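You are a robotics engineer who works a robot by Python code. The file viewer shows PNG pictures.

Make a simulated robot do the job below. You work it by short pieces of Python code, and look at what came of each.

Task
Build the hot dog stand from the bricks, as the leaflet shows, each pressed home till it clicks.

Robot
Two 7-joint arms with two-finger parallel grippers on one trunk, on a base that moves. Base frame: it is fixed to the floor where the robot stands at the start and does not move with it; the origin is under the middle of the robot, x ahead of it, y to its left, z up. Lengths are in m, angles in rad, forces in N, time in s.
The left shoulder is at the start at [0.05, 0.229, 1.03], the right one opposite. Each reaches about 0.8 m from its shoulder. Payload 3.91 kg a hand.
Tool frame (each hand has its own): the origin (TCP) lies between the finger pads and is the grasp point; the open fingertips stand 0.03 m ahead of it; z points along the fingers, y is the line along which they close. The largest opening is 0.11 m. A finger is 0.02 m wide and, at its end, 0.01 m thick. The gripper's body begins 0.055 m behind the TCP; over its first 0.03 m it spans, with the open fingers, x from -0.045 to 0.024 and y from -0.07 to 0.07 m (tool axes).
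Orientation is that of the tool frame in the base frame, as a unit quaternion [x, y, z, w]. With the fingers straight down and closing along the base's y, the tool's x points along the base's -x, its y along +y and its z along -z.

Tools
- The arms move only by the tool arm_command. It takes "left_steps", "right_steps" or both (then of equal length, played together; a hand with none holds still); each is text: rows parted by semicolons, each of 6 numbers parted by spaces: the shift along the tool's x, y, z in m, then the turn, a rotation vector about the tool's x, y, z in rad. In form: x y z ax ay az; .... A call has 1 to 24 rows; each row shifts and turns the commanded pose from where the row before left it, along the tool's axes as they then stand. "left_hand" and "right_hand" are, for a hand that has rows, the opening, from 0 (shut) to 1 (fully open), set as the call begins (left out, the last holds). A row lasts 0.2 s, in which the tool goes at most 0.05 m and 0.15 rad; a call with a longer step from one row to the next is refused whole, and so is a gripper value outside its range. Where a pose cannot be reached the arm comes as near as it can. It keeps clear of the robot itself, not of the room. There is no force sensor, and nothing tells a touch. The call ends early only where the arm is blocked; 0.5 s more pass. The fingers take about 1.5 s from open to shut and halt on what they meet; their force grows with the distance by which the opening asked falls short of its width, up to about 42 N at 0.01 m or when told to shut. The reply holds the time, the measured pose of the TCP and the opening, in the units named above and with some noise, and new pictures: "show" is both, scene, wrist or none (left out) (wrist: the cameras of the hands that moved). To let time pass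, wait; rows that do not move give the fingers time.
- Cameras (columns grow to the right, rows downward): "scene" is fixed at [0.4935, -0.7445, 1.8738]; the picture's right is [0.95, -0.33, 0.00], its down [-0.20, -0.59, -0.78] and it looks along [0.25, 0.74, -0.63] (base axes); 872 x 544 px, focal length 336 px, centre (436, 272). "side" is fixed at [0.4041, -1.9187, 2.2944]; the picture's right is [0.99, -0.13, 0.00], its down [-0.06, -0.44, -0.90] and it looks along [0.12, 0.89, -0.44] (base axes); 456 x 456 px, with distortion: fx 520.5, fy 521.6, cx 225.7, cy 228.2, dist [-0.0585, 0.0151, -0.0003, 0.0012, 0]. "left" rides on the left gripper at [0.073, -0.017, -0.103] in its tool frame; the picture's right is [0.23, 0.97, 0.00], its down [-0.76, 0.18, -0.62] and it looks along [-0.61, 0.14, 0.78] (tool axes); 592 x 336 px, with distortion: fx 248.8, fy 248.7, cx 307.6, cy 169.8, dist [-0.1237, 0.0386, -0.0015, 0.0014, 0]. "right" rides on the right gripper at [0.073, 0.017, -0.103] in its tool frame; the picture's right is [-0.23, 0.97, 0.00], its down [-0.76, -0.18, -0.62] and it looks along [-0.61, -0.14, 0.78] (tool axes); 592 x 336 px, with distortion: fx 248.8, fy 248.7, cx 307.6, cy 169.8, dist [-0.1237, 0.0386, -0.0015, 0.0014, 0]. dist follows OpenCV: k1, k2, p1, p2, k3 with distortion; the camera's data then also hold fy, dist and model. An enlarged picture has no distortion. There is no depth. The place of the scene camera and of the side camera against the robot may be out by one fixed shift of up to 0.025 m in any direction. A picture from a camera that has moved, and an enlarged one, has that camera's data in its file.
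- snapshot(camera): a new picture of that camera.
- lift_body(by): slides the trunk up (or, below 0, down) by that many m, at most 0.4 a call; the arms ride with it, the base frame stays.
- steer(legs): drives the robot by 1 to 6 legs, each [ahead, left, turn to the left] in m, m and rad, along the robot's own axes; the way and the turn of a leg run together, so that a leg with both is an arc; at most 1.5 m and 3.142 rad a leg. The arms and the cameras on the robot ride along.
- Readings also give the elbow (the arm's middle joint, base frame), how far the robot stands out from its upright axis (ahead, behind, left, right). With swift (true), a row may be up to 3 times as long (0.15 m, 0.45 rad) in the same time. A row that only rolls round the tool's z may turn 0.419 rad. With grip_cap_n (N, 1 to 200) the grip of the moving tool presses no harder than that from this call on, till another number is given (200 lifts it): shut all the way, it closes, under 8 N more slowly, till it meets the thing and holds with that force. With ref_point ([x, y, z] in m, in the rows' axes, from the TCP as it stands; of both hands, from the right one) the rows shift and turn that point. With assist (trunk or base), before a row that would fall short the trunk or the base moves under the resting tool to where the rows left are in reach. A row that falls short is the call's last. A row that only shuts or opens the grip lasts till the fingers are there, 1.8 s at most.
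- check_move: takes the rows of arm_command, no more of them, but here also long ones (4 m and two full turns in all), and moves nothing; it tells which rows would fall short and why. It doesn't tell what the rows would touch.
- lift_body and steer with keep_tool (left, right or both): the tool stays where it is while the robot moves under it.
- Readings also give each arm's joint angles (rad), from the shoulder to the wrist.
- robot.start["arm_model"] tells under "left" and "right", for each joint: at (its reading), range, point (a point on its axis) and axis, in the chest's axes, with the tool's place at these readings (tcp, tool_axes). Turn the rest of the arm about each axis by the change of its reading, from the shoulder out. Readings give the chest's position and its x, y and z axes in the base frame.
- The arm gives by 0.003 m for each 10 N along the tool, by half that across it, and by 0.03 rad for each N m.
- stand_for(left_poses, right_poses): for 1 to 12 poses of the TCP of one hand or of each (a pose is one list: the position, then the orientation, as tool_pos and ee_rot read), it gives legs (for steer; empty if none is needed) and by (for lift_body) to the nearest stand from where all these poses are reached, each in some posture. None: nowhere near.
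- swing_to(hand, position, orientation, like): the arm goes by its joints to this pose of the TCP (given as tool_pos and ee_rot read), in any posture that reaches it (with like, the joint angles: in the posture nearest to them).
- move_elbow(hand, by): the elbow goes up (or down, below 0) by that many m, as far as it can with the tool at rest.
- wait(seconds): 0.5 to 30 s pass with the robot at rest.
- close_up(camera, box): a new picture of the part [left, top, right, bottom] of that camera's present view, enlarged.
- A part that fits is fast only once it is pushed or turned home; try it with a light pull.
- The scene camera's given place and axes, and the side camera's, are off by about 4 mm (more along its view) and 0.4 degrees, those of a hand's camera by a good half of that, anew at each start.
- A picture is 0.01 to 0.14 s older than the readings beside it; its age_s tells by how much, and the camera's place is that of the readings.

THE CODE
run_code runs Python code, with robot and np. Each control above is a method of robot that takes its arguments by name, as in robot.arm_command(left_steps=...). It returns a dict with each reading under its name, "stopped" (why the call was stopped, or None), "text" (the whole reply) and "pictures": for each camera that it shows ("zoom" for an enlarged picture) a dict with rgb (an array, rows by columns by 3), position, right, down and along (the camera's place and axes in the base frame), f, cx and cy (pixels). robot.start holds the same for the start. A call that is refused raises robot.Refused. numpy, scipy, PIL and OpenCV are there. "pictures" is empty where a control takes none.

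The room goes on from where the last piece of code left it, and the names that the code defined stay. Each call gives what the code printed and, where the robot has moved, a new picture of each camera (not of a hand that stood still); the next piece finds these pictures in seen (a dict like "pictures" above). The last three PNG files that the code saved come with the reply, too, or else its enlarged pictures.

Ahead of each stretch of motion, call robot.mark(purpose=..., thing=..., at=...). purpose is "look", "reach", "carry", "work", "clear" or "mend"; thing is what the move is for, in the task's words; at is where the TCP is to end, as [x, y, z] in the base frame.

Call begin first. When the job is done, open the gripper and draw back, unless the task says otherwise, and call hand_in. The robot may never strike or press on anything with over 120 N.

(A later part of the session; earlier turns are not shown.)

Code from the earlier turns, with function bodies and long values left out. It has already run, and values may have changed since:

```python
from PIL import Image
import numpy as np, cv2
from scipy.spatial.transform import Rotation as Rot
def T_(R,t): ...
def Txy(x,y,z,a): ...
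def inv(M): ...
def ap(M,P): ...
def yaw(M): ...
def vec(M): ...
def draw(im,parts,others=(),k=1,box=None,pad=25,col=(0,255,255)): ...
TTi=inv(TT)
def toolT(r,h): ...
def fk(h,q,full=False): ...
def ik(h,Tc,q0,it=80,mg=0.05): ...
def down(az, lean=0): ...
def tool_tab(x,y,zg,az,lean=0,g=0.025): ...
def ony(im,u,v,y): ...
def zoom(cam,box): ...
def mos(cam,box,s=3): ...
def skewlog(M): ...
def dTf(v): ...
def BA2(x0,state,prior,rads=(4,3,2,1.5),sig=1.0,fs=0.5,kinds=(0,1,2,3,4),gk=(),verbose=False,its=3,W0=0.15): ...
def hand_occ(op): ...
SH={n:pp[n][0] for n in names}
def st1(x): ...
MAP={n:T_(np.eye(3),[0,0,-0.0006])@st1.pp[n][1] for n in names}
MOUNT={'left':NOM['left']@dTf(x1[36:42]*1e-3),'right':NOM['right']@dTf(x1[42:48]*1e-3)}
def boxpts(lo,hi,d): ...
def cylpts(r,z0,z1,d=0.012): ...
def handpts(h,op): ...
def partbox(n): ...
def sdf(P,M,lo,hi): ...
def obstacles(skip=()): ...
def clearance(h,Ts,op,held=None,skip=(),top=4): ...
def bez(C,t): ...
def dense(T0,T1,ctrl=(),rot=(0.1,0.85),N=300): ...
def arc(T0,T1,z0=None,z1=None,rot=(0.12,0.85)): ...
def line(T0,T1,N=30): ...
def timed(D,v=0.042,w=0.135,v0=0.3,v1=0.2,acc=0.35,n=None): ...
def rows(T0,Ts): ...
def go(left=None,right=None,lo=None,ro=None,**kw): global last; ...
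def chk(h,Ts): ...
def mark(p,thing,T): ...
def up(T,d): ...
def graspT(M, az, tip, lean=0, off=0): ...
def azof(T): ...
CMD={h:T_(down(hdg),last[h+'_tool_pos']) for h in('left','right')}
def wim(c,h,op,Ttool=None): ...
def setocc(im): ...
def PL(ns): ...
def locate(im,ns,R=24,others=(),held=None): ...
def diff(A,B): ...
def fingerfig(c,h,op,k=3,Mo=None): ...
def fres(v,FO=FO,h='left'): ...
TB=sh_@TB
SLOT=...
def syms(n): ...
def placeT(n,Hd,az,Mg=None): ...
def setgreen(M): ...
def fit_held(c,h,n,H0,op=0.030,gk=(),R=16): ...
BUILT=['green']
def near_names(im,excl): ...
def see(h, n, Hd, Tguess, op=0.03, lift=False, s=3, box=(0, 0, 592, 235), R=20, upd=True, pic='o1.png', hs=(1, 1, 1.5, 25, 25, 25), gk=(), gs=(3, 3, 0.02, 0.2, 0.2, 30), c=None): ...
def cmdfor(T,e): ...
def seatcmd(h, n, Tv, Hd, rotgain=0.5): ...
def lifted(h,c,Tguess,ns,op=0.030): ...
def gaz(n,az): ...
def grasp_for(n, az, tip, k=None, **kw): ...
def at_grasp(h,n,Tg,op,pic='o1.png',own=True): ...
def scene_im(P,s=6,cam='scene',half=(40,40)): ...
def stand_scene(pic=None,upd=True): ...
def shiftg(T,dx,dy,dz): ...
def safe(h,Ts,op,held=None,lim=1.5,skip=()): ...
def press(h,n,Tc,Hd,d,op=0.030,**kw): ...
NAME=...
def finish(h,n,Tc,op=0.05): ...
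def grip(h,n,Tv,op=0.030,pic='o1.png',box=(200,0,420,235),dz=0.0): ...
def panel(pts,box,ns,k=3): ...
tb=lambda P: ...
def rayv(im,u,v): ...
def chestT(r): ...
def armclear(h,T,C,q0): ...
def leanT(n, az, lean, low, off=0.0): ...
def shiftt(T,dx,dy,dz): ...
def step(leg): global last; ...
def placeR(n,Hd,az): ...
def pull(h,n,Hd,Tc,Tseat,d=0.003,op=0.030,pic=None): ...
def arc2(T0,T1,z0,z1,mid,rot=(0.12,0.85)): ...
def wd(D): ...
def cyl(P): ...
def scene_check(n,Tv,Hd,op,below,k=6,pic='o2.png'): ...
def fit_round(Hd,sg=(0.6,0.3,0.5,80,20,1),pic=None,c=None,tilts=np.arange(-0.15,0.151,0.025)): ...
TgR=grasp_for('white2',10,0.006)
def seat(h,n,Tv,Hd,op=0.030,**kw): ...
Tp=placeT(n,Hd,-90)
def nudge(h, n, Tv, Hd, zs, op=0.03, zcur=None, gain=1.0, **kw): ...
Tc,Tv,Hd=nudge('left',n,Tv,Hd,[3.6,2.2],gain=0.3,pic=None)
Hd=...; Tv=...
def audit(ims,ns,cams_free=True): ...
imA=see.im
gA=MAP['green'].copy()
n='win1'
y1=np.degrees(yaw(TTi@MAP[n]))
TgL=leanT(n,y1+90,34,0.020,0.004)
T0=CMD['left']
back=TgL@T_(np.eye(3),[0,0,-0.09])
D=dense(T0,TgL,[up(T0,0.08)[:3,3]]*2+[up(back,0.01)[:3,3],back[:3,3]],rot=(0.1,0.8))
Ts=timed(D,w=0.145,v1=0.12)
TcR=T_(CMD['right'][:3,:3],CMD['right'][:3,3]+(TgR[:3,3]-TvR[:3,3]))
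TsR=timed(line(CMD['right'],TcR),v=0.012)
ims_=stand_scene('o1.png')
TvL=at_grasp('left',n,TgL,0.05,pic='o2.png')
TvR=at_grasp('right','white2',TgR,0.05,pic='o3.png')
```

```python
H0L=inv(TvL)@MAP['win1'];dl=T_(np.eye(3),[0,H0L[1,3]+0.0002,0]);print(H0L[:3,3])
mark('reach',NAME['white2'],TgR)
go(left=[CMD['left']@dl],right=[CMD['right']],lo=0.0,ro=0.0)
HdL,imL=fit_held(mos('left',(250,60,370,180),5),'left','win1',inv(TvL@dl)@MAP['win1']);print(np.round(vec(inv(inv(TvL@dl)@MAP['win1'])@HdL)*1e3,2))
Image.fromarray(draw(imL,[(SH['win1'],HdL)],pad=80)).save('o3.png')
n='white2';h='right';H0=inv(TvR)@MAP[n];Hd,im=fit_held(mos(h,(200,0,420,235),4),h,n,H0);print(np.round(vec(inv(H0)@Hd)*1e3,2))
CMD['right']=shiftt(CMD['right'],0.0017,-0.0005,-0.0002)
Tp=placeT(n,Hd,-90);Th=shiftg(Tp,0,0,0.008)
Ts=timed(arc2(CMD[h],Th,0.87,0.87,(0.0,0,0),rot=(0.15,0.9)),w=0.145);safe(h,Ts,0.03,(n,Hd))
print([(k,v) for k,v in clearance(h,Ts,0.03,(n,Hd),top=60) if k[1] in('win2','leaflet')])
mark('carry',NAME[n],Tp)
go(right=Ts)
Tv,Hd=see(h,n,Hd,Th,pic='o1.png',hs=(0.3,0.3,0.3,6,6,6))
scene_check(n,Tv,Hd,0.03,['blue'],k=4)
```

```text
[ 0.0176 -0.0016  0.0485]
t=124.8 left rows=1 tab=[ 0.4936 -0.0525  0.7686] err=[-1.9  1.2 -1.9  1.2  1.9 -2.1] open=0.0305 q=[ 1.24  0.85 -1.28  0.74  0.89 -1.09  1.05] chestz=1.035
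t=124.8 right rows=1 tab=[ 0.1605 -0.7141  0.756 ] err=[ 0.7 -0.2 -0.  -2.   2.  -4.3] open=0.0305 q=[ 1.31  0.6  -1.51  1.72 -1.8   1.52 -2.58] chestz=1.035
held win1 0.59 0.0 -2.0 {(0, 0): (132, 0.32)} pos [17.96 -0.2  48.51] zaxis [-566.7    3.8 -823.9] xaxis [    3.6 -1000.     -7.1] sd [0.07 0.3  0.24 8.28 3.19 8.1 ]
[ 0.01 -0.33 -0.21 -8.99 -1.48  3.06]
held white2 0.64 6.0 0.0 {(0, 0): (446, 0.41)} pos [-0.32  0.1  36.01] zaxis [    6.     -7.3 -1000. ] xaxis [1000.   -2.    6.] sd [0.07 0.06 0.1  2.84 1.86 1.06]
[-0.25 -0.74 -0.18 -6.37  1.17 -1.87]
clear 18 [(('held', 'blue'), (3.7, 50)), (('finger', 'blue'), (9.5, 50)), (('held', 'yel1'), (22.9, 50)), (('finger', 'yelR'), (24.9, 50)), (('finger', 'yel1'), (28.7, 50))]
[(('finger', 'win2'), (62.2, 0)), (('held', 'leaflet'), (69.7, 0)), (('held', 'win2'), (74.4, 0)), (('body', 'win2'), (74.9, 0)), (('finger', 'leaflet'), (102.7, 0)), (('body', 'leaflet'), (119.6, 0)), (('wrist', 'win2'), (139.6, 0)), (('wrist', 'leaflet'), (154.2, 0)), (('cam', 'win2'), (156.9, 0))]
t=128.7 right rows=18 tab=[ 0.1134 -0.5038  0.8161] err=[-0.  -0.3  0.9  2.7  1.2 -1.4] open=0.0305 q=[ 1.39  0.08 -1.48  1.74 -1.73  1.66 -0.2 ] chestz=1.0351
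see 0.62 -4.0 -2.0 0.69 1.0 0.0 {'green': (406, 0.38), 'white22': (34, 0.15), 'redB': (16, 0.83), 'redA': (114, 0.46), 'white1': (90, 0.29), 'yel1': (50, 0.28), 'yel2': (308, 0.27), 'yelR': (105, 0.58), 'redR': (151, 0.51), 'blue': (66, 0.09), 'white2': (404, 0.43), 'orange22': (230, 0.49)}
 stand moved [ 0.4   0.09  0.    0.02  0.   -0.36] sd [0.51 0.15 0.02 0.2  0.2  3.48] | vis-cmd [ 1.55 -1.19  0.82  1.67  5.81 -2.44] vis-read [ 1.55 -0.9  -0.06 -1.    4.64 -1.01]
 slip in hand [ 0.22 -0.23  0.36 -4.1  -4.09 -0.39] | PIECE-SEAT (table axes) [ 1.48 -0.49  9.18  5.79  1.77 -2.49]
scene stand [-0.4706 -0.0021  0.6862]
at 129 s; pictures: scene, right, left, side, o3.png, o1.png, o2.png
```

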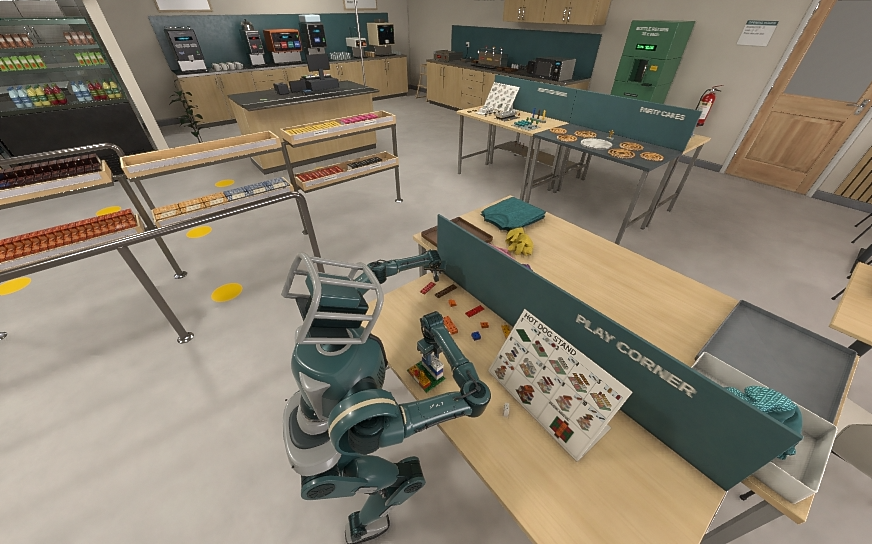

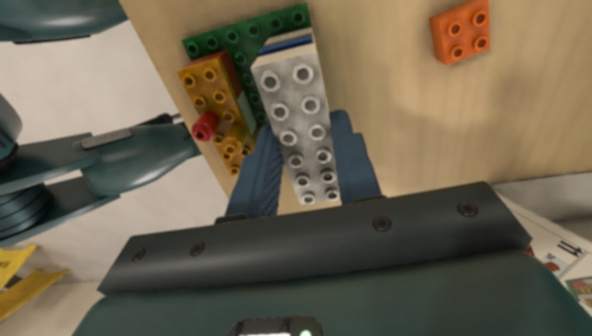

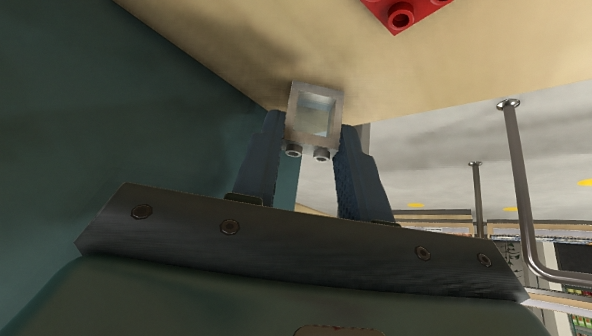

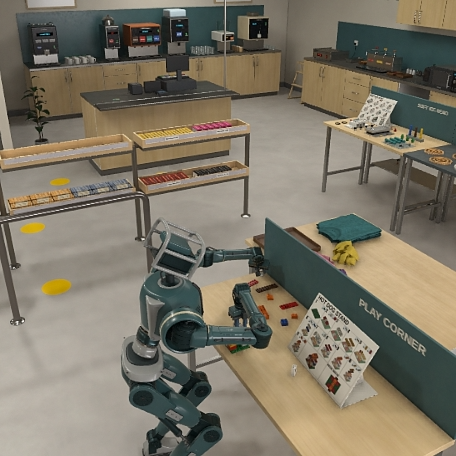

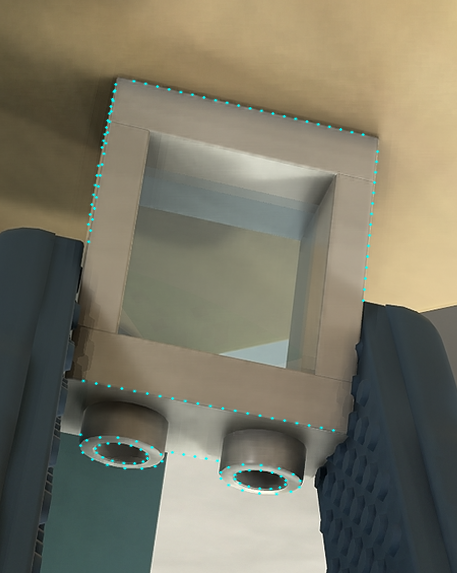

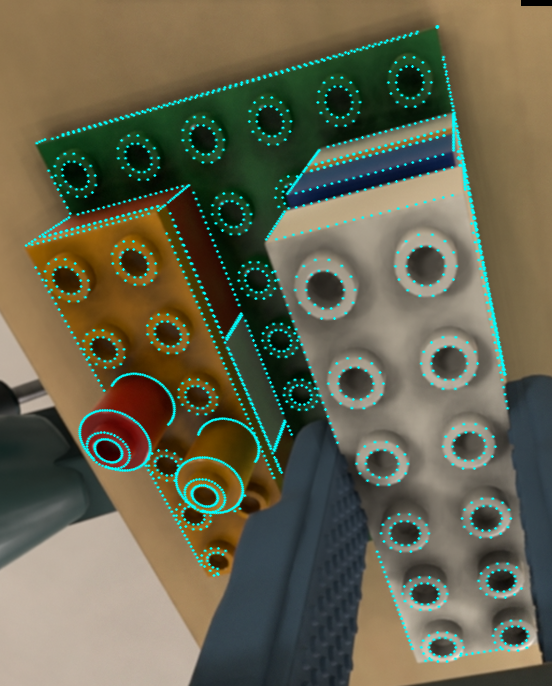

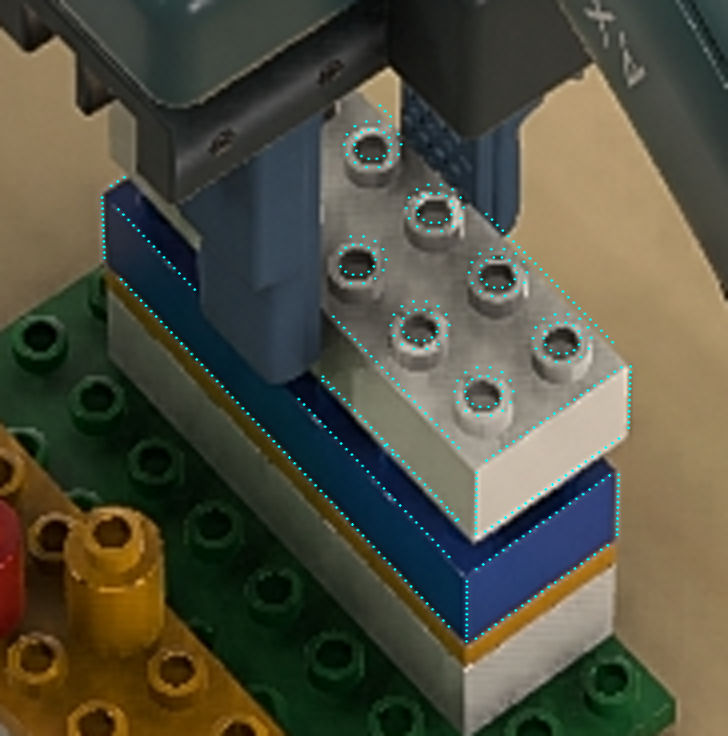

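```python
lib11=r'''
def see2(h,n,Hd,Tv,op=0.030,hs=(0.5,0.5,0.5,8,8,8),box=(150,0,440,225),s=5,pic='o1.png'):
    im=wim(mos(h,box,s),h,op,Tv);T0=im.T.copy();Hc=inv(MOUNT[h])@Hd
    ims=scene_im(MAP['green'][:3,3]+[0,0,0.05]);w=op/2
    ims.occ=[(b,Tv) for b in hand_occ(op)+[('box',(-.047,-.03,-.125),(-.02,.03,-.072)),('box',(-.055,-.055,-.24),(.055,.055,-.115))]]
    def st(x):
        Tc=T0@dTf(x[:6]*1e-3);pl=PL(BUILT)+[(SH[n],Tc@Hc@dTf(x[6:12]*1e-3))]
        return [(im,Tc,pl,[]),(ims,Txy(x[12]*1e-3,x[13]*1e-3,0,0)@MAP['green']@Txy(0,0,0,x[14]*1e-3)@inv(MAP['green'])@TB,pl,[])]
    x,cov=BA2(np.zeros(15),st,lambda x:x/np.r_[1,1,1,5,5,5,hs,1,1,5],rads=(4,3,2,1.5))
    Tn=im.T@inv(MOUNT[h]);Hn=Hd@dTf(x[6:12]*1e-3);see.e=diff(Tn@Hn,MAP['green']@SLOT[n]);k=len(BUILT)
    print(' both cameras: slip',np.round(x[6:12],2),'fit',BA2.stats.get((0,k)),BA2.stats.get((1,k)),'| PIECE-SEAT',see.e)
    if pic:
        pl=st(x)[0][2];a=draw(im,pl);b=draw(ims,pl,k=3);H_=max(a.shape[0],b.shape[0]);pad=lambda o:np.pad(o,((0,H_-o.shape[0]),(0,0),(0,0)))
        Image.fromarray(np.hstack([pad(a),pad(b)])).save(pic)
    see2.im=im;see2.ims=ims
    return Tn,Hn
'''
open('lib11.py','w').write(lib11);exec(lib11)
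Tv,Hd=see2(h,n,Hd,Tv)
mark('work',NAME[n],Tp)
Tc,Tv,Hd2=nudge(h,n,Tv,Hd,[6.8,5.2],pic=None)
Tv,Hd=see2(h,n,Hd,Tv,hs=(0.3,0.3,0.3,5,5,5))
```

```text
both cameras: slip [-0.1   0.11 -0.19  2.06  0.64 -0.32] fit (484, 0.52) (227, 0.41) | PIECE-SEAT [ 1.22 -0.72  8.75  5.8   2.51 -3.67]
t=129.4 right rows=2 tab=[ 0.1124 -0.5043  0.812 ] err=[ 0.2 -1.5  0.3  2.7  1.2 -3.6] open=0.0305 q=[ 1.38  0.08 -1.49  1.74 -1.74  1.66 -0.2 ] chestz=1.035
see 0.6 2.0 2.0 0.68 0.0 0.0 {'green': (394, 0.38), 'white22': (36, 0.09), 'redB': (12, 1.02), 'redA': (114, 0.48), 'white1': (100, 0.44), 'yel1': (79, 0.2), 'yel2': (301, 0.25), 'yelR': (101, 0.69), 'redR': (158, 0.6), 'blue': (124, 0.17), 'white2': (417, 0.38), 'orange22': (215, 0.49)}
 stand moved [ 0.24  0.24  0.    0.02 -0.    1.31] sd [0.5  0.15 0.02 0.2  0.2  3.37] | vis-cmd [ 1.97 -1.31  0.59  0.22  8.84 -2.54] vis-read [ 1.77  0.17  0.25 -2.45  7.66  1.1 ]
 slip in hand [ 0.05  0.05  0.1   3.01 -0.61  1.52] | PIECE-SEAT (table axes) [ 0.17  0.19  5.31  4.29  9.87 -0.47]
 both cameras: slip [-0.06  0.13 -0.07  4.71  0.77  0.4 ] fit (484, 0.41) (229, 0.4) | PIECE-SEAT [-0.01 -0.01  5.    3.74 10.29 -2.26]
at 129 s; pictures: scene, right, side, o1.png
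```

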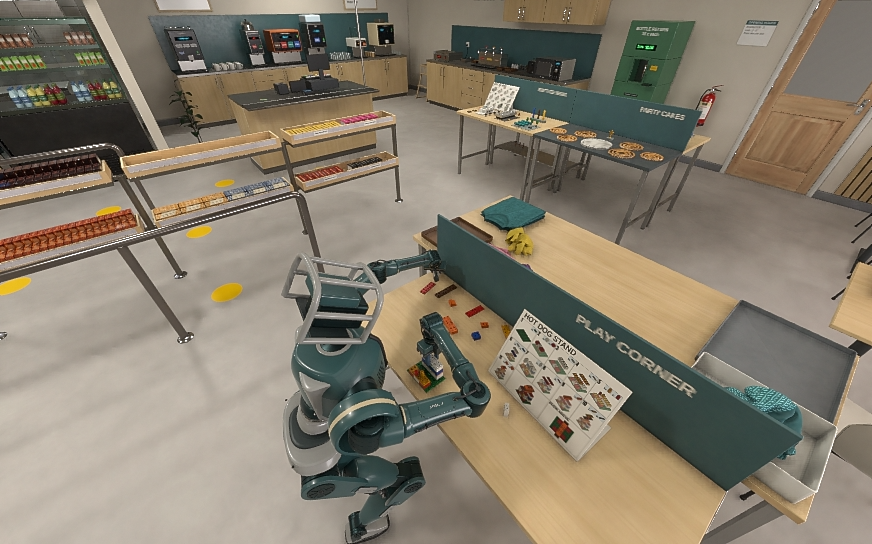

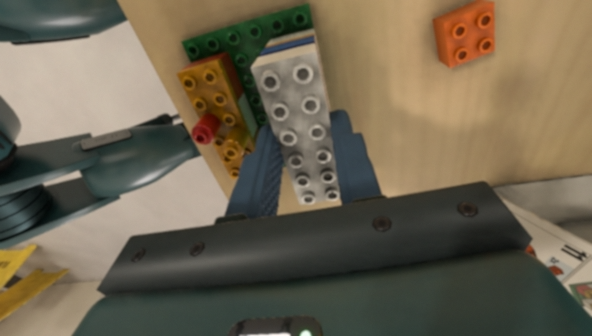

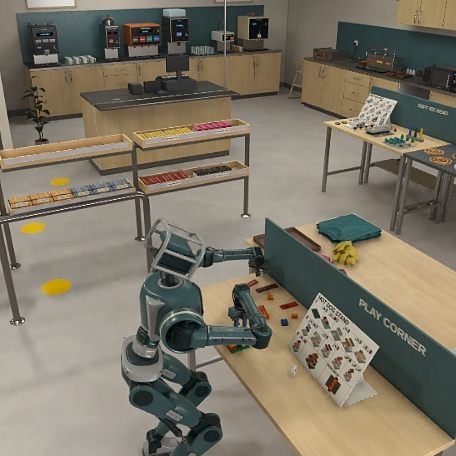

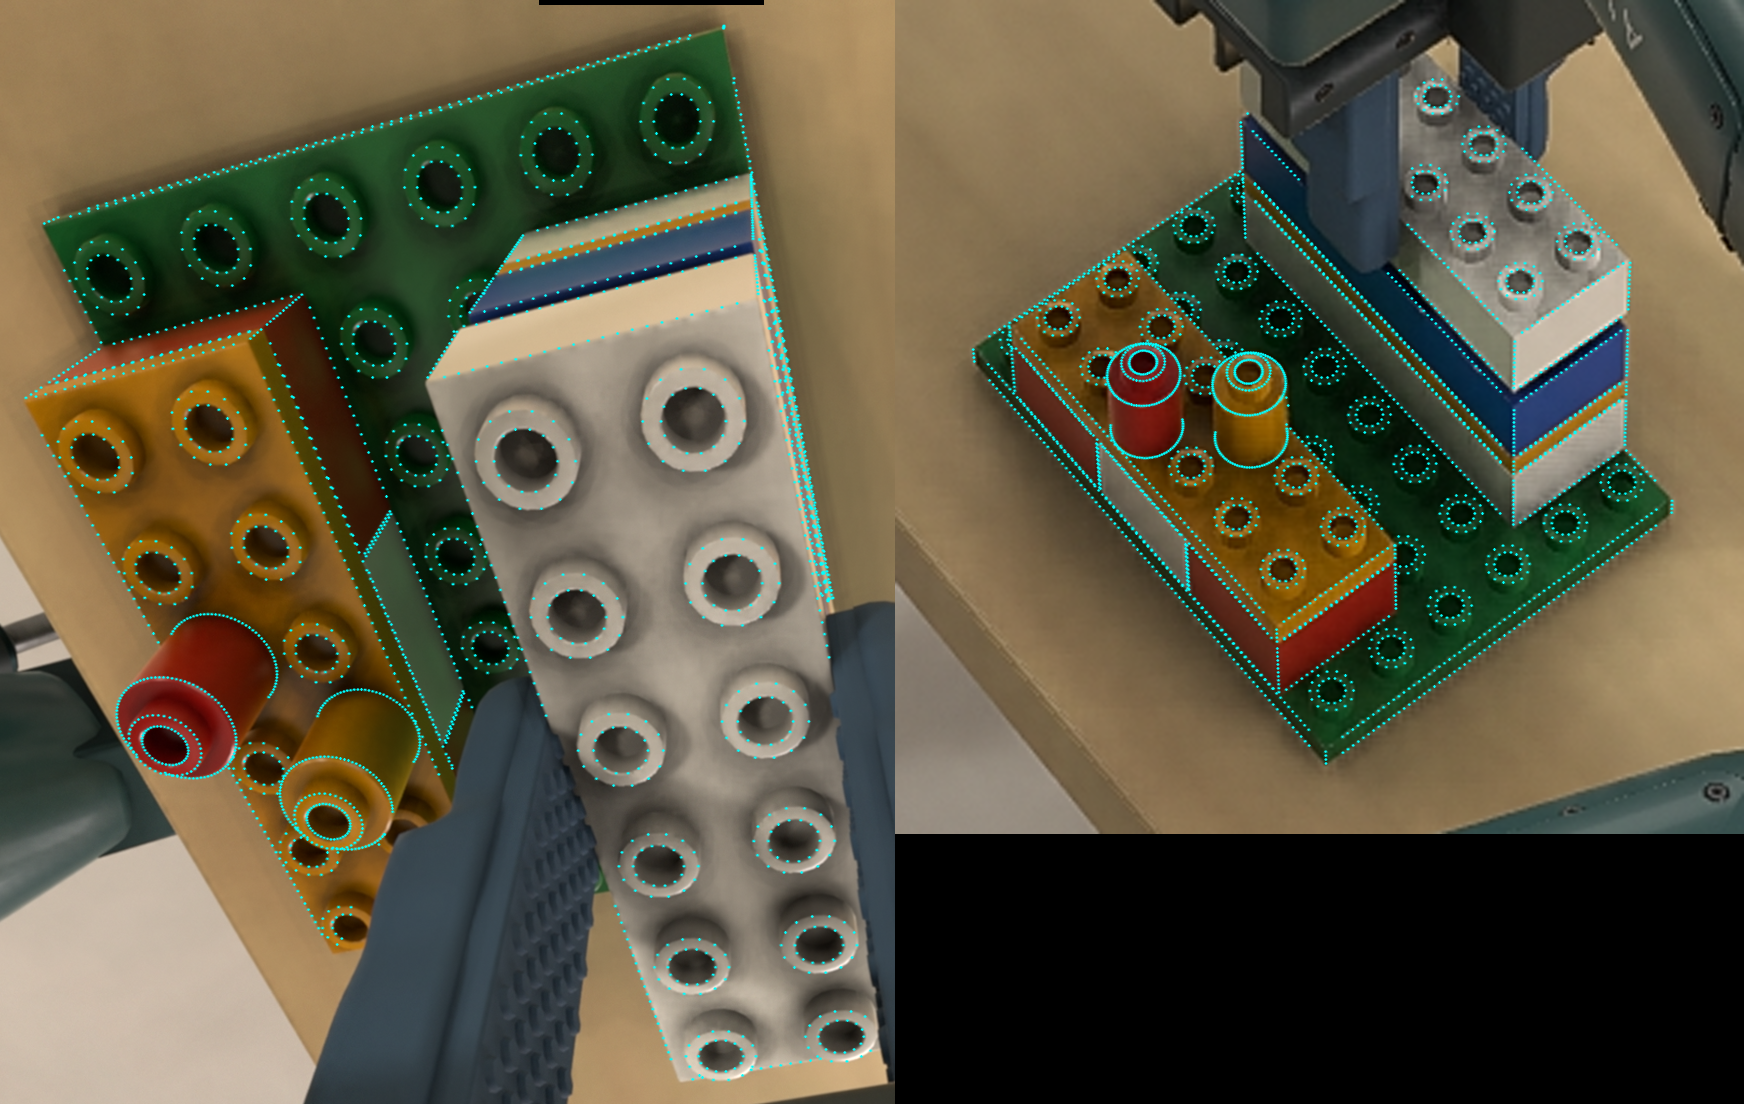

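```python
def lower(h,n,Tv,Hd,op=0.030,gain=0.5,zs=(3.6,2.2),two=False):
    e=diff(Tv@Hd,MAP['green']@SLOT[n]);Tc=shiftt(CMD[h],-gain*e[0]*1e-3,-gain*e[1]*1e-3,-e[2]*1e-3);Tp=MAP['green']@SLOT[n]@inv(Hd)
    go(**{h:[up(Tc,z*1e-3) for z in zs]})
    Tv,Hn=see(h,n,Hd,up(Tp,0.0035),op=op,hs=(0.2,0.2,0.2,4,4,4),pic=None)
    if two: Tv,Hn=see2(h,n,Hd,Tv,op=op,hs=(0.3,0.3,0.3,5,5,5),pic=None)
    return Tc,Tv,Hn
Tc,Tv,Hd=lower(h,n,Tv,Hd,two=True)
if see.e[2]<3.85 and np.abs(see.e[:2]).max()<0.4:
    Tv,Hd=press(h,n,Tc,Hd,0.0145,pic=None)
    Tv,Hd=see2(h,n,Hd,Tv,hs=(0.3,0.3,0.3,5,5,5),pic='o2.png')
    if see.e[2]<0.6:
        Tseat=Tv.copy();e=pull(h,n,Hd,Tc,Tseat,pic='o1.png')
```

```text
t=130.0 right rows=2 tab=[ 0.1127 -0.5027  0.8119] err=[ 0.5  0.1  3.  -0.1  1.7 -3.6] open=0.0305 q=[ 1.38  0.09 -1.49  1.74 -1.74  1.66 -0.2 ] chestz=1.0351
see 0.6 2.0 0.0 0.68 0.0 0.0 {'green': (380, 0.41), 'white22': (36, 0.08), 'redB': (13, 1.04), 'redA': (116, 0.48), 'white1': (94, 0.48), 'yel1': (82, 0.19), 'yel2': (311, 0.24), 'yelR': (98, 0.62), 'redR': (140, 0.58), 'blue': (124, 0.26), 'white2': (421, 0.35), 'orange22': (207, 0.6)}
 stand moved [ 0.67 -0.25  0.    0.03  0.   -1.44] sd [0.53 0.16 0.02 0.2  0.2  3.64] | vis-cmd [ 1.67 -1.99  1.81  0.77  8.76 -3.02] vis-read [ 1.22 -2.11 -1.23  0.89  7.1   0.59]
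 slip in hand [ 0.05 -0.01  0.12  1.24 -1.21  0.59] | PIECE-SEAT (table axes) [ 0.05  0.2   3.68  4.65 12.74 -0.04]
 both cameras: slip [-0.02  0.03 -0.02  1.67  0.3  -0.01] fit (487, 0.39) (228, 0.39) | PIECE-SEAT [-0.12  0.06  3.41  3.02 11.39 -1.26]
t=131.3 right rows=5 tab=[ 0.1115 -0.5043  0.806 ] err=[-0.7 -1.5 13.8 -0.4 -8.3 -3.6] open=0.0306 q=[ 1.37  0.08 -1.5   1.74 -1.76  1.65 -0.2 ] chestz=1.0354
see 0.62 0.0 2.0 0.67 0.0 1.0 {'green': (391, 0.33), 'white22': (34, 0.18), 'redB': (15, 1.13), 'redA': (112, 0.45), 'white1': (101, 0.37), 'yel1': (46, 0.16), 'yel2': (312, 0.3), 'yelR': (106, 0.61), 'redR': (157, 0.77), 'blue': (70, 0.16), 'white2': (449, 0.34), 'orange22': (193, 0.43)}
 stand moved [-0.09  0.04  0.    0.01  0.   -0.13] sd [0.5  0.15 0.02 0.2  0.2  3.44] | vis-cmd [ 1.34 -1.74 14.39 -2.17 -0.31 -3.09] vis-read [ 2.   -0.24  0.55 -1.78  8.03  0.54]
 slip in hand [ 0.02 -0.01  0.29 -0.72  0.94  0.41] | PIECE-SEAT (table axes) [-0.02  0.21 -0.28 -0.76  3.35 -0.16]
 both cameras: slip [-0.07  0.01 -0.12 -0.84  2.12 -0.62] fit (484, 0.35) (232, 0.35) | PIECE-SEAT [-0.13  0.05 -0.43 -1.41  0.18 -1.54]
t=132.4 right rows=4 tab=[ 0.1118 -0.5033  0.8096] err=[-0.4 -0.5 -0.1  2.7  1.2 -3.6] open=0.0305 q=[ 1.38  0.09 -1.5   1.74 -1.74  1.65 -0.2 ] chestz=1.035
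PULL: stand shift in picture 0.63 0.0 0.0 [ 0.13  0.07  0.    3.39 -2.91 -0.61] piece-seat [ 0.01  0.11 -0.41  2.82  3.68 -0.08] slip [ 0.06 -0.05  0.13  0.08 -1.35  0.85]
lift [0.5514 0.002 ] {(0, 0): (247, 0.43)} hand vs seated [-1.26  0.65  3.78  1.01  2.14 -0.66] vis-cmd [-0.11 -1.23  0.65  0.29 -0.46 -4.52]
at 132 s; pictures: scene, side, o2.png, o1.png
```

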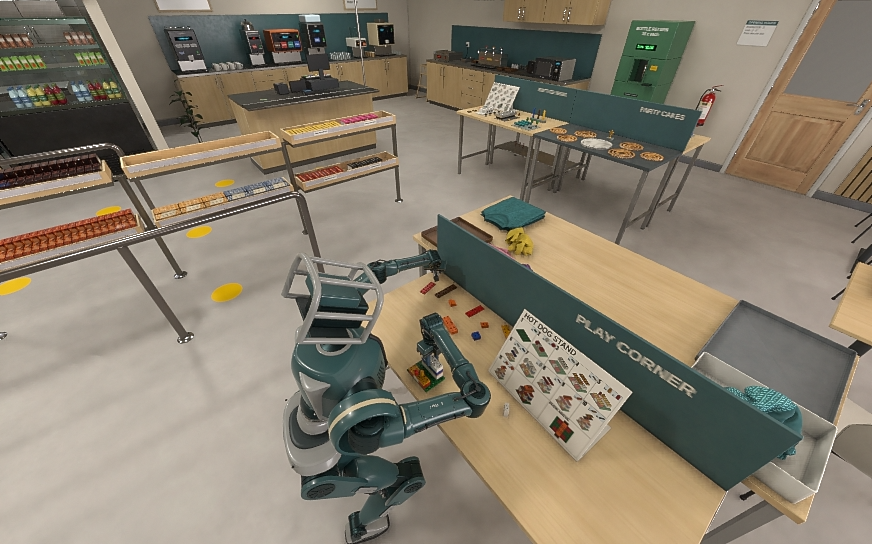

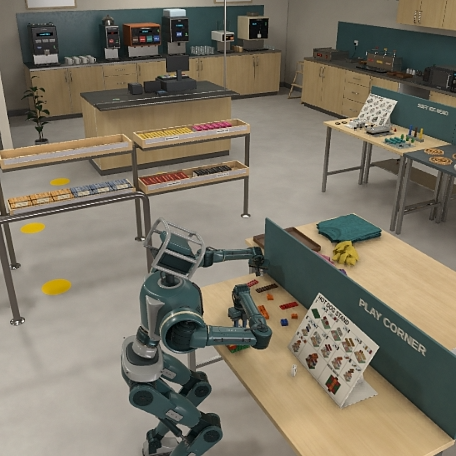

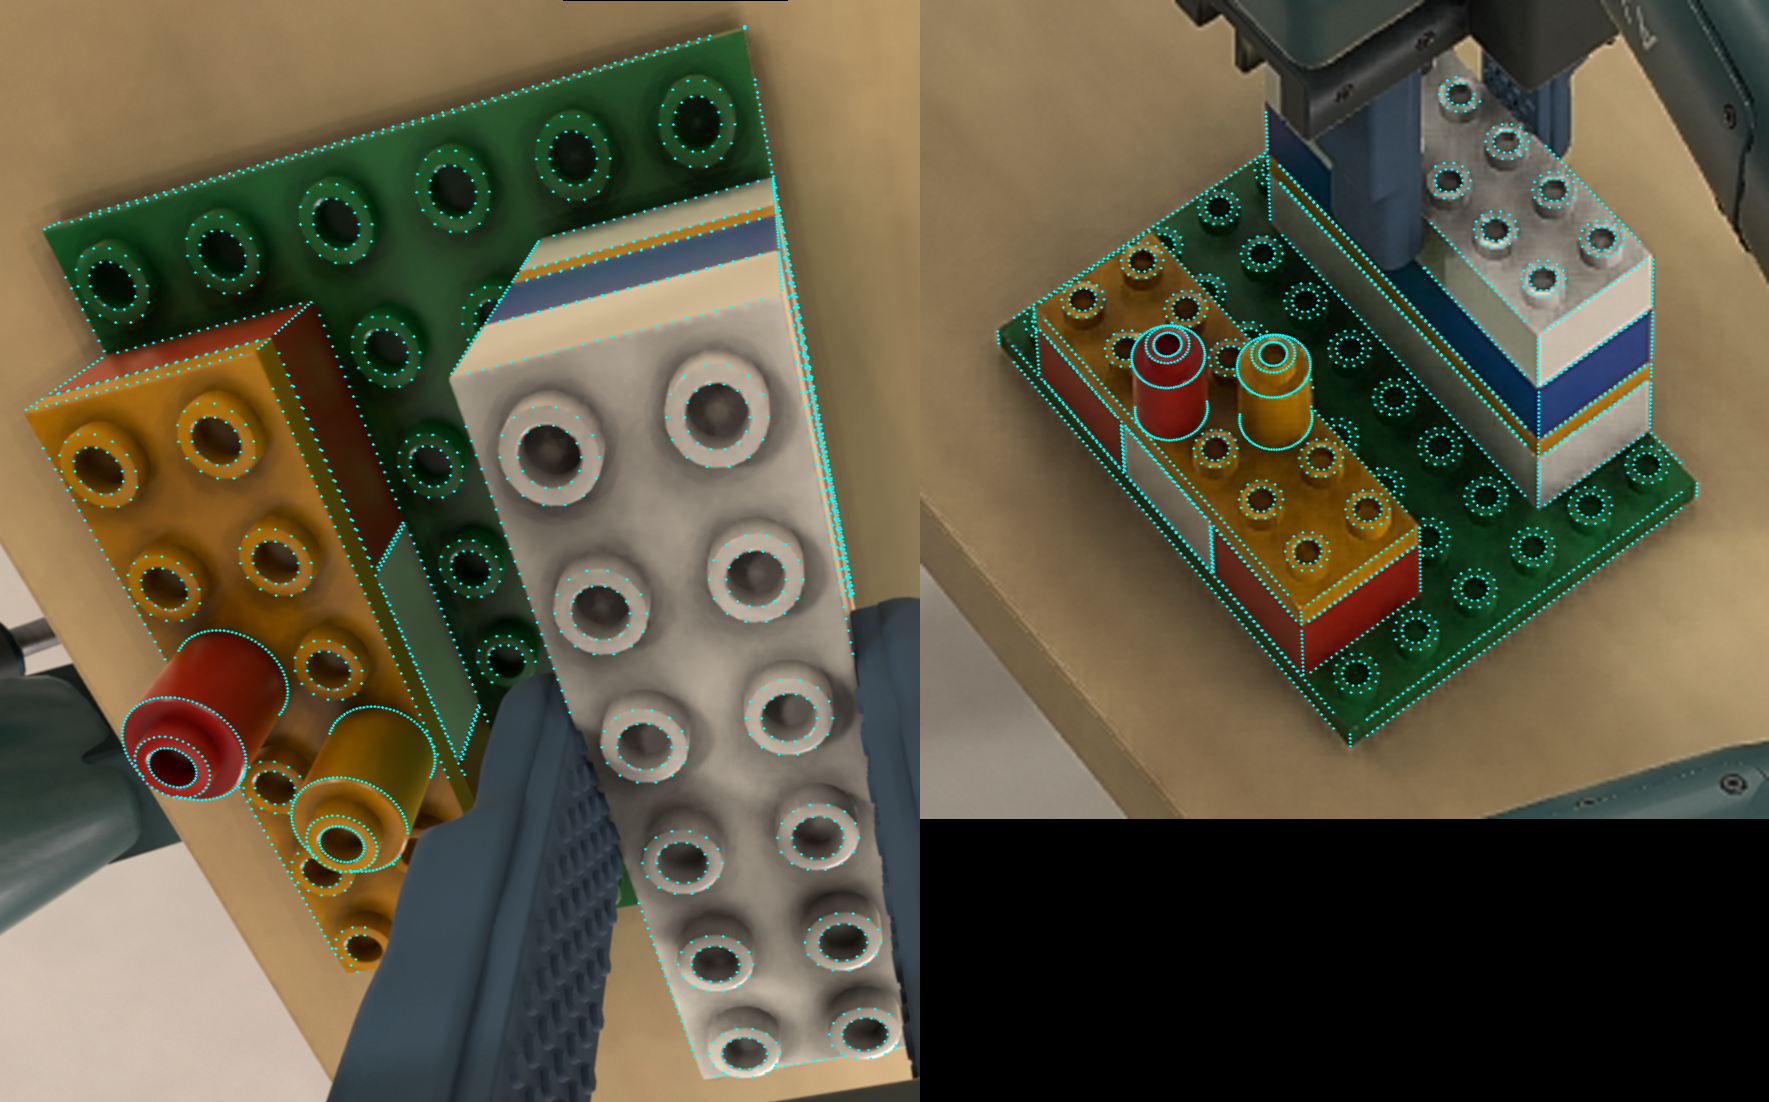

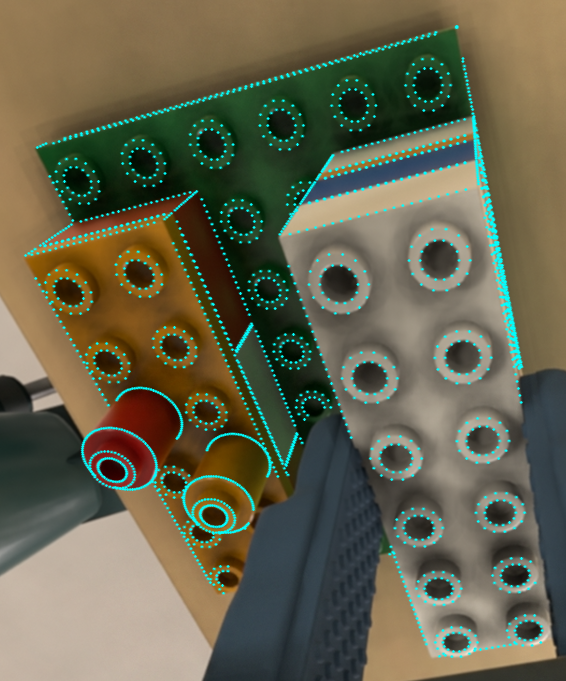

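```python
assert pull.ok and pull.rise>1.5
finish('right','white2',up(Tc,-0.0004))
stand_scene()
SLOT['win1'],SLOT['win2']=SLOT['win2'],SLOT['win1']
y2=np.degrees(yaw(TTi@MAP['win2']));TgR=graspT(MAP['win2'],-90,0.021);print(azof(TgR))
TsR=timed(arc(CMD['right'],TgR,0.89,0.85));safe('right',TsR,0.05,lim=3)
n='win1';h='left';Hd=HdL
Tp=placeT(n,Hd,-90);Th=up(Tp,0.0075);print(azof(Tp),clearance(h,[Tp],0.046,skip=(n,),top=4))
T0=CMD[h];b0=T0@T_(np.eye(3),[0,0,-0.07]);hi=up(Th,0.11)
D=dense(T0,Th,[up(T0,0.03)[:3,3],up(b0,0.04)[:3,3],shiftt(Th,0.25,0.12,0.10)[:3,3],hi[:3,3],hi[:3,3]],rot=(0.12,0.88))
Ts=timed(D,w=0.147,v0=0.25,v1=0.15,acc=0.45);print(len(Ts),len(TsR),wd(Ts).round(2));safe(h,Ts,0.03,(n,Hd),lim=2.5)
print([(k,v) for k,v in clearance(h,D[::3],0.03,(n,Hd),top=80) if k[1] in('divider','white2','redR','yelR')])
def handgap(A,B):
    a=np.vstack(list(handpts('left',0.05).values()))[::3];b=np.vstack(list(handpts('right',0.05).values()))[::3];m=max(len(A),len(B));from scipy.spatial import cKDTree
    return min(cKDTree(ap(A[min(i,len(A)-1)],a)).query(ap(B[min(i,len(B)-1)],b))[0].min() for i in range(m))
print('hands apart',handgap(Ts,TsR))
```

```text
t=132.9 right rows=1 tab=[ 0.1114 -0.504   0.8068] err=[-0.8 -1.2  0.5  1.   0.  -3.6] open=0.0305 q=[ 1.38  0.09 -1.5   1.74 -1.74  1.65 -0.2 ] chestz=1.0351
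t=133.7 right rows=1 tab=[ 0.1114 -0.504   0.8069] err=[-0.8 -1.2  0.6  1.   0.  -3.6] open=0.0502 q=[ 1.38  0.09 -1.5   1.74 -1.74  1.65 -0.2 ] chestz=1.035
stand by scene camera [-0.6  -0.79 -1.12] {'green': (533, 0.22), 'white22': (64, 0.35), 'redB': (118, 0.27), 'redA': (66, 0.18), 'white1': (191, 0.23), 'yel1': (147, 0.31), 'yel2': (361, 0.3), 'yelR': (148, 0.55), 'redR': (135, 0.32), 'blue': (161, 0.29), 'white2': (310, 0.56)}
-49.23050925552065
clear 13 [(('finger', 'win2'), (8.7, 31)), (('finger', 'white2'), (12.6, 0)), (('finger', 'table'), (21.0, 35)), (('finger', 'blue'), (29.6, 0)), (('finger', 'yelR'), (31.5, 0))]
-89.3299728335193 [(('finger', 'white2'), (9.0, 0)), (('finger', 'blue'), (14.9, 0)), (('finger', 'yelR'), (16.0, 0)), (('finger', 'yel2'), (16.9, 0))]
21 13 [0.58 0.55 0.51 0.48 0.45 0.42 0.39 0.36 0.34 0.32 0.3  0.28 0.26 0.25 0.24 0.24 0.24 0.24 0.24 0.25 0.25]
clear 21 [(('held', 'yel2'), (3.2, 59)), (('held', 'redB'), (9.6, 59)), (('held', 'yelR'), (16.0, 56)), (('finger', 'white2'), (17.2, 59)), (('finger', 'yelR'), (18.6, 59))]
Traceback (most recent call last):
  File "code77", line 12, in <module>
    Ts=timed(D,w=0.147,v0=0.25,v1=0.15,acc=0.45);print(len(Ts),len(TsR),wd(Ts).round(2));safe(h,Ts,0.03,(n,Hd),lim=2.5)
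                                                                                         ~~~~^^^^^^^^^^^^^^^^^^^^^^^^^^
AssertionError: left hand would fall short: row 14, 15, 16, 17, 18 (row 14: the arm would meet the other arm; short by 0.01 m and 0.035 rad; another posture of the arm reaches the last pose; with assist the robot looks for a place from which the rows are in reach)
at 134 s; pictures: scene, right, side, 1270_zoom.png
```

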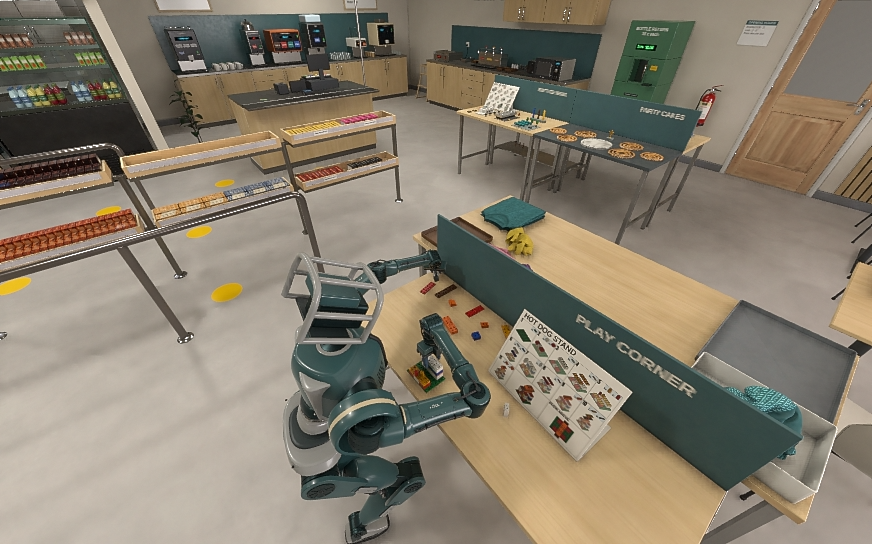

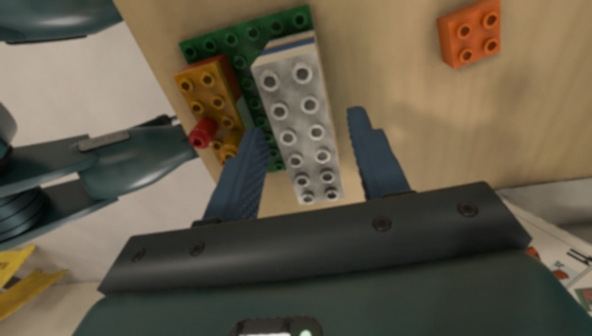

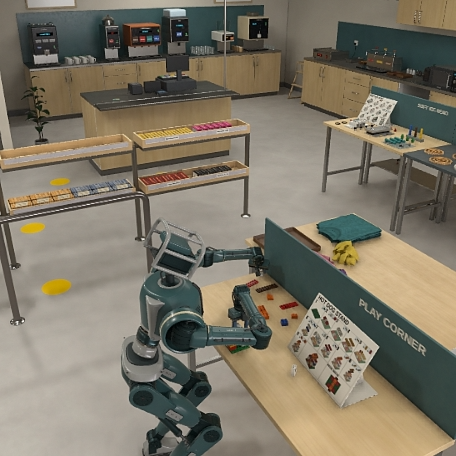

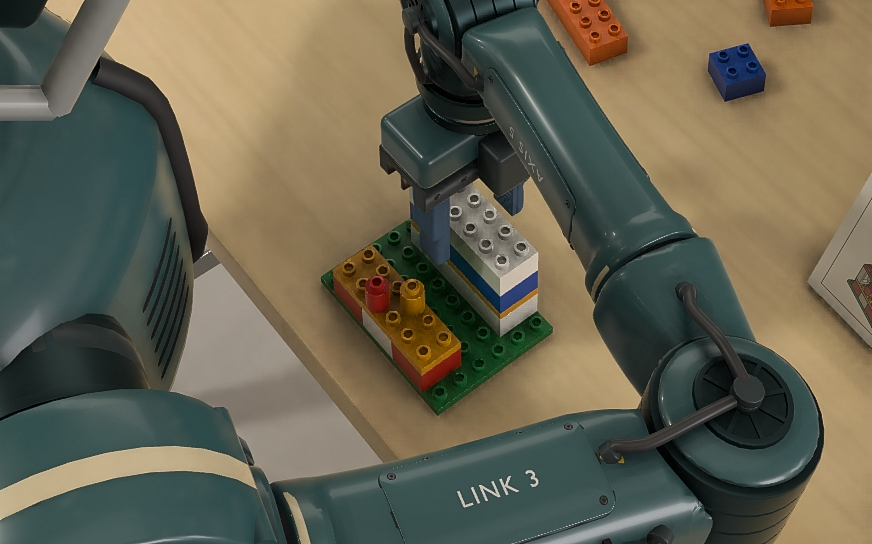

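```python
def handgap(A,B):
    from scipy.spatial import cKDTree
    a=np.vstack(list(handpts('left',0.05).values()))[::3];b=np.vstack(list(handpts('right',0.05).values()))[::3];m=max(len(A),len(B))
    return min(cKDTree(ap(A[min(i,len(A)-1)],a)).query(ap(B[min(i,len(B)-1)],b))[0].min() for i in range(m))
def chk2(A,B):
    m=max(len(A),len(B));A=A+[A[-1]]*(m-len(A));B=B+[B[-1]]*(m-len(B))
    t=robot.check_move(left_steps=rows(CMD['left'],A),right_steps=rows(CMD['right'],B))['text'];print(t,'| hands apart',round(handgap(A,B),3));return 'every row is in reach' in t and 'short' not in t
D=dense(T0,Th,[up(T0,0.03)[:3,3],up(b0,0.04)[:3,3],shiftt(Th,0.27,0.08,0.10)[:3,3],shiftt(Th,0.02,-0.03,0.10)[:3,3],shiftt(Th,0,-0.02,0.08)[:3,3]],rot=(0.12,0.88))
Ts=timed(D,w=0.147,v0=0.25,v1=0.15,acc=0.45);print(len(Ts),wd(Ts).round(3))
print(clearance(h,D[15::3],0.03,(n,Hd),top=8));print([(k,v) for k,v in clearance(h,D[::3],0.03,(n,Hd),top=80) if k[1] in('divider',)])
ok=chk2(Ts+[Tp,up(Tp,-0.004)],TsR)
```

```text
21 [0.576 0.549 0.516 0.484 0.454 0.427 0.4   0.376 0.353 0.333 0.315 0.299 0.285 0.274 0.266 0.26  0.257 0.255 0.251 0.25  0.25 ]
[(('held', 'yel2'), (6.4, 94)), (('held', 'table'), (10.4, 0)), (('held', 'redB'), (12.8, 94)), (('held', 'yelR'), (16.8, 94)), (('finger', 'white2'), (17.9, 94)), (('finger', 'divider'), (18.4, 0)), (('finger', 'yelR'), (21.1, 94)), (('held', 'white22'), (21.1, 94))]
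[(('finger', 'divider'), (17.1, 0)), (('body', 'divider'), (20.3, 0)), (('held', 'divider'), (26.6, 0)), (('wrist', 'divider'), (64.3, 0)), (('cam', 'divider'), (98.3, 0))]
every row is in reach | hands apart 0.165
at 134 s; pictures: scene, side
```

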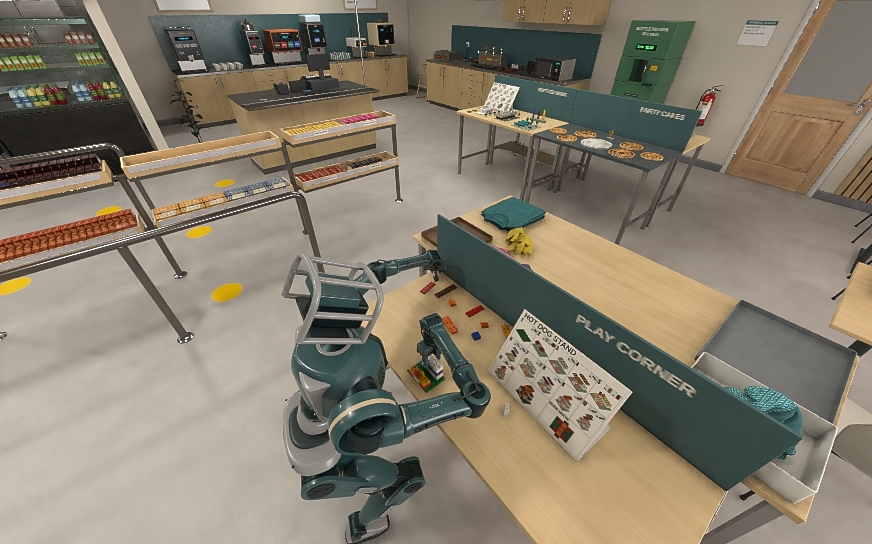

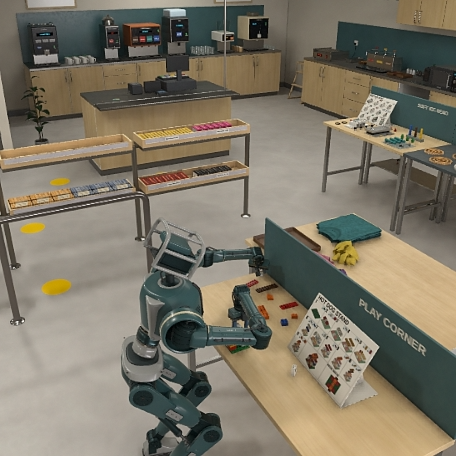

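```python
mark('carry',NAME[n],Tp)
go(left=Ts,right=TsR)
stand_scene()
Tv,Hd2=see(h,n,Hd,Th,pic=None,hs=(0.3,0.3,0.3,6,6,6))
Tv,Hd=see2(h,n,Hd,Tv,hs=(0.4,0.4,0.4,10,10,10),pic='o1.png')
TvR=at_grasp('right','win2',TgR,0.05,pic='o2.png')
```

```text
t=138.3 left rows=21 tab=[ 0.0472 -0.5324  0.8086] err=[-1.6 -0.3 -1.   0.3  0.8  3.1] open=0.0304 q=[ 1.16  0.74 -1.47  2.43  1.02 -1.12  0.4 ] chestz=1.033
t=138.3 right rows=21 tab=[ 0.2091 -0.8077  0.7711] err=[-1.   0.2  0.1  5.6  1.  -5.4] open=0.0502 q=[ 1.34  0.66 -1.44  1.46 -1.75  1.53 -1.75] chestz=1.033
stand by scene camera [ 0.05 -0.05  0.07] {'green': (481, 0.23), 'white22': (65, 0.39), 'redB': (116, 0.22), 'redA': (66, 0.19), 'white1': (165, 0.27), 'yel1': (130, 0.36), 'yel2': (235, 0.37), 'yelR': (124, 0.32), 'redR': (34, 0.5), 'blue': (142, 0.31), 'white2': (325, 0.53)}
see 0.58 -4.0 4.0 0.61 1.0 0.0 {'green': (252, 0.35), 'white22': (38, 0.69), 'redB': (58, 0.33), 'white1': (70, 0.17), 'yel1': (76, 0.41), 'yel2': (184, 0.44), 'yelR': (78, 0.47), 'redR': (170, 0.48), 'blue': (143, 0.35), 'white2': (472, 0.52), 'win1': (119, 0.35)}
 stand moved [ 0.31  0.15 -0.    0.   -0.   -1.92] sd [1.69 1.73 0.02 0.2  0.2  7.56] | vis-cmd [0.38 0.57 0.   2.86 2.09 0.15] vis-read [ 1.96  0.87  1.05  2.55  1.34 -2.91]
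 slip in hand [-0.02 -0.08  0.09 -1.59  1.32  0.66] | PIECE-SEAT (table axes) [0.27 1.1  7.56 4.46 0.78 2.65]
 both cameras: slip [-0.03  0.01  0.07  1.77  3.14  3.03] fit (137, 0.89) (126, 0.26) | PIECE-SEAT [ 0.34  0.99  7.58 -1.33 -0.89  5.95]
locate 0.46 0.0 -4.0 {'win2': (183, 0.39)} sd [0.64 0.59 0.61 4.37 4.66 4.74]
 vis-target [ 0.3  -0.18  0.79 -0.36  4.81  3.22] vis-cmd [ 0.3  -0.18  0.79 -0.36  4.81  3.22] vis-read [ 1.29 -0.4   0.69 -5.9   3.77  8.6 ]
at 138 s; pictures: scene, right, left, side, o1.png, o2.png
```

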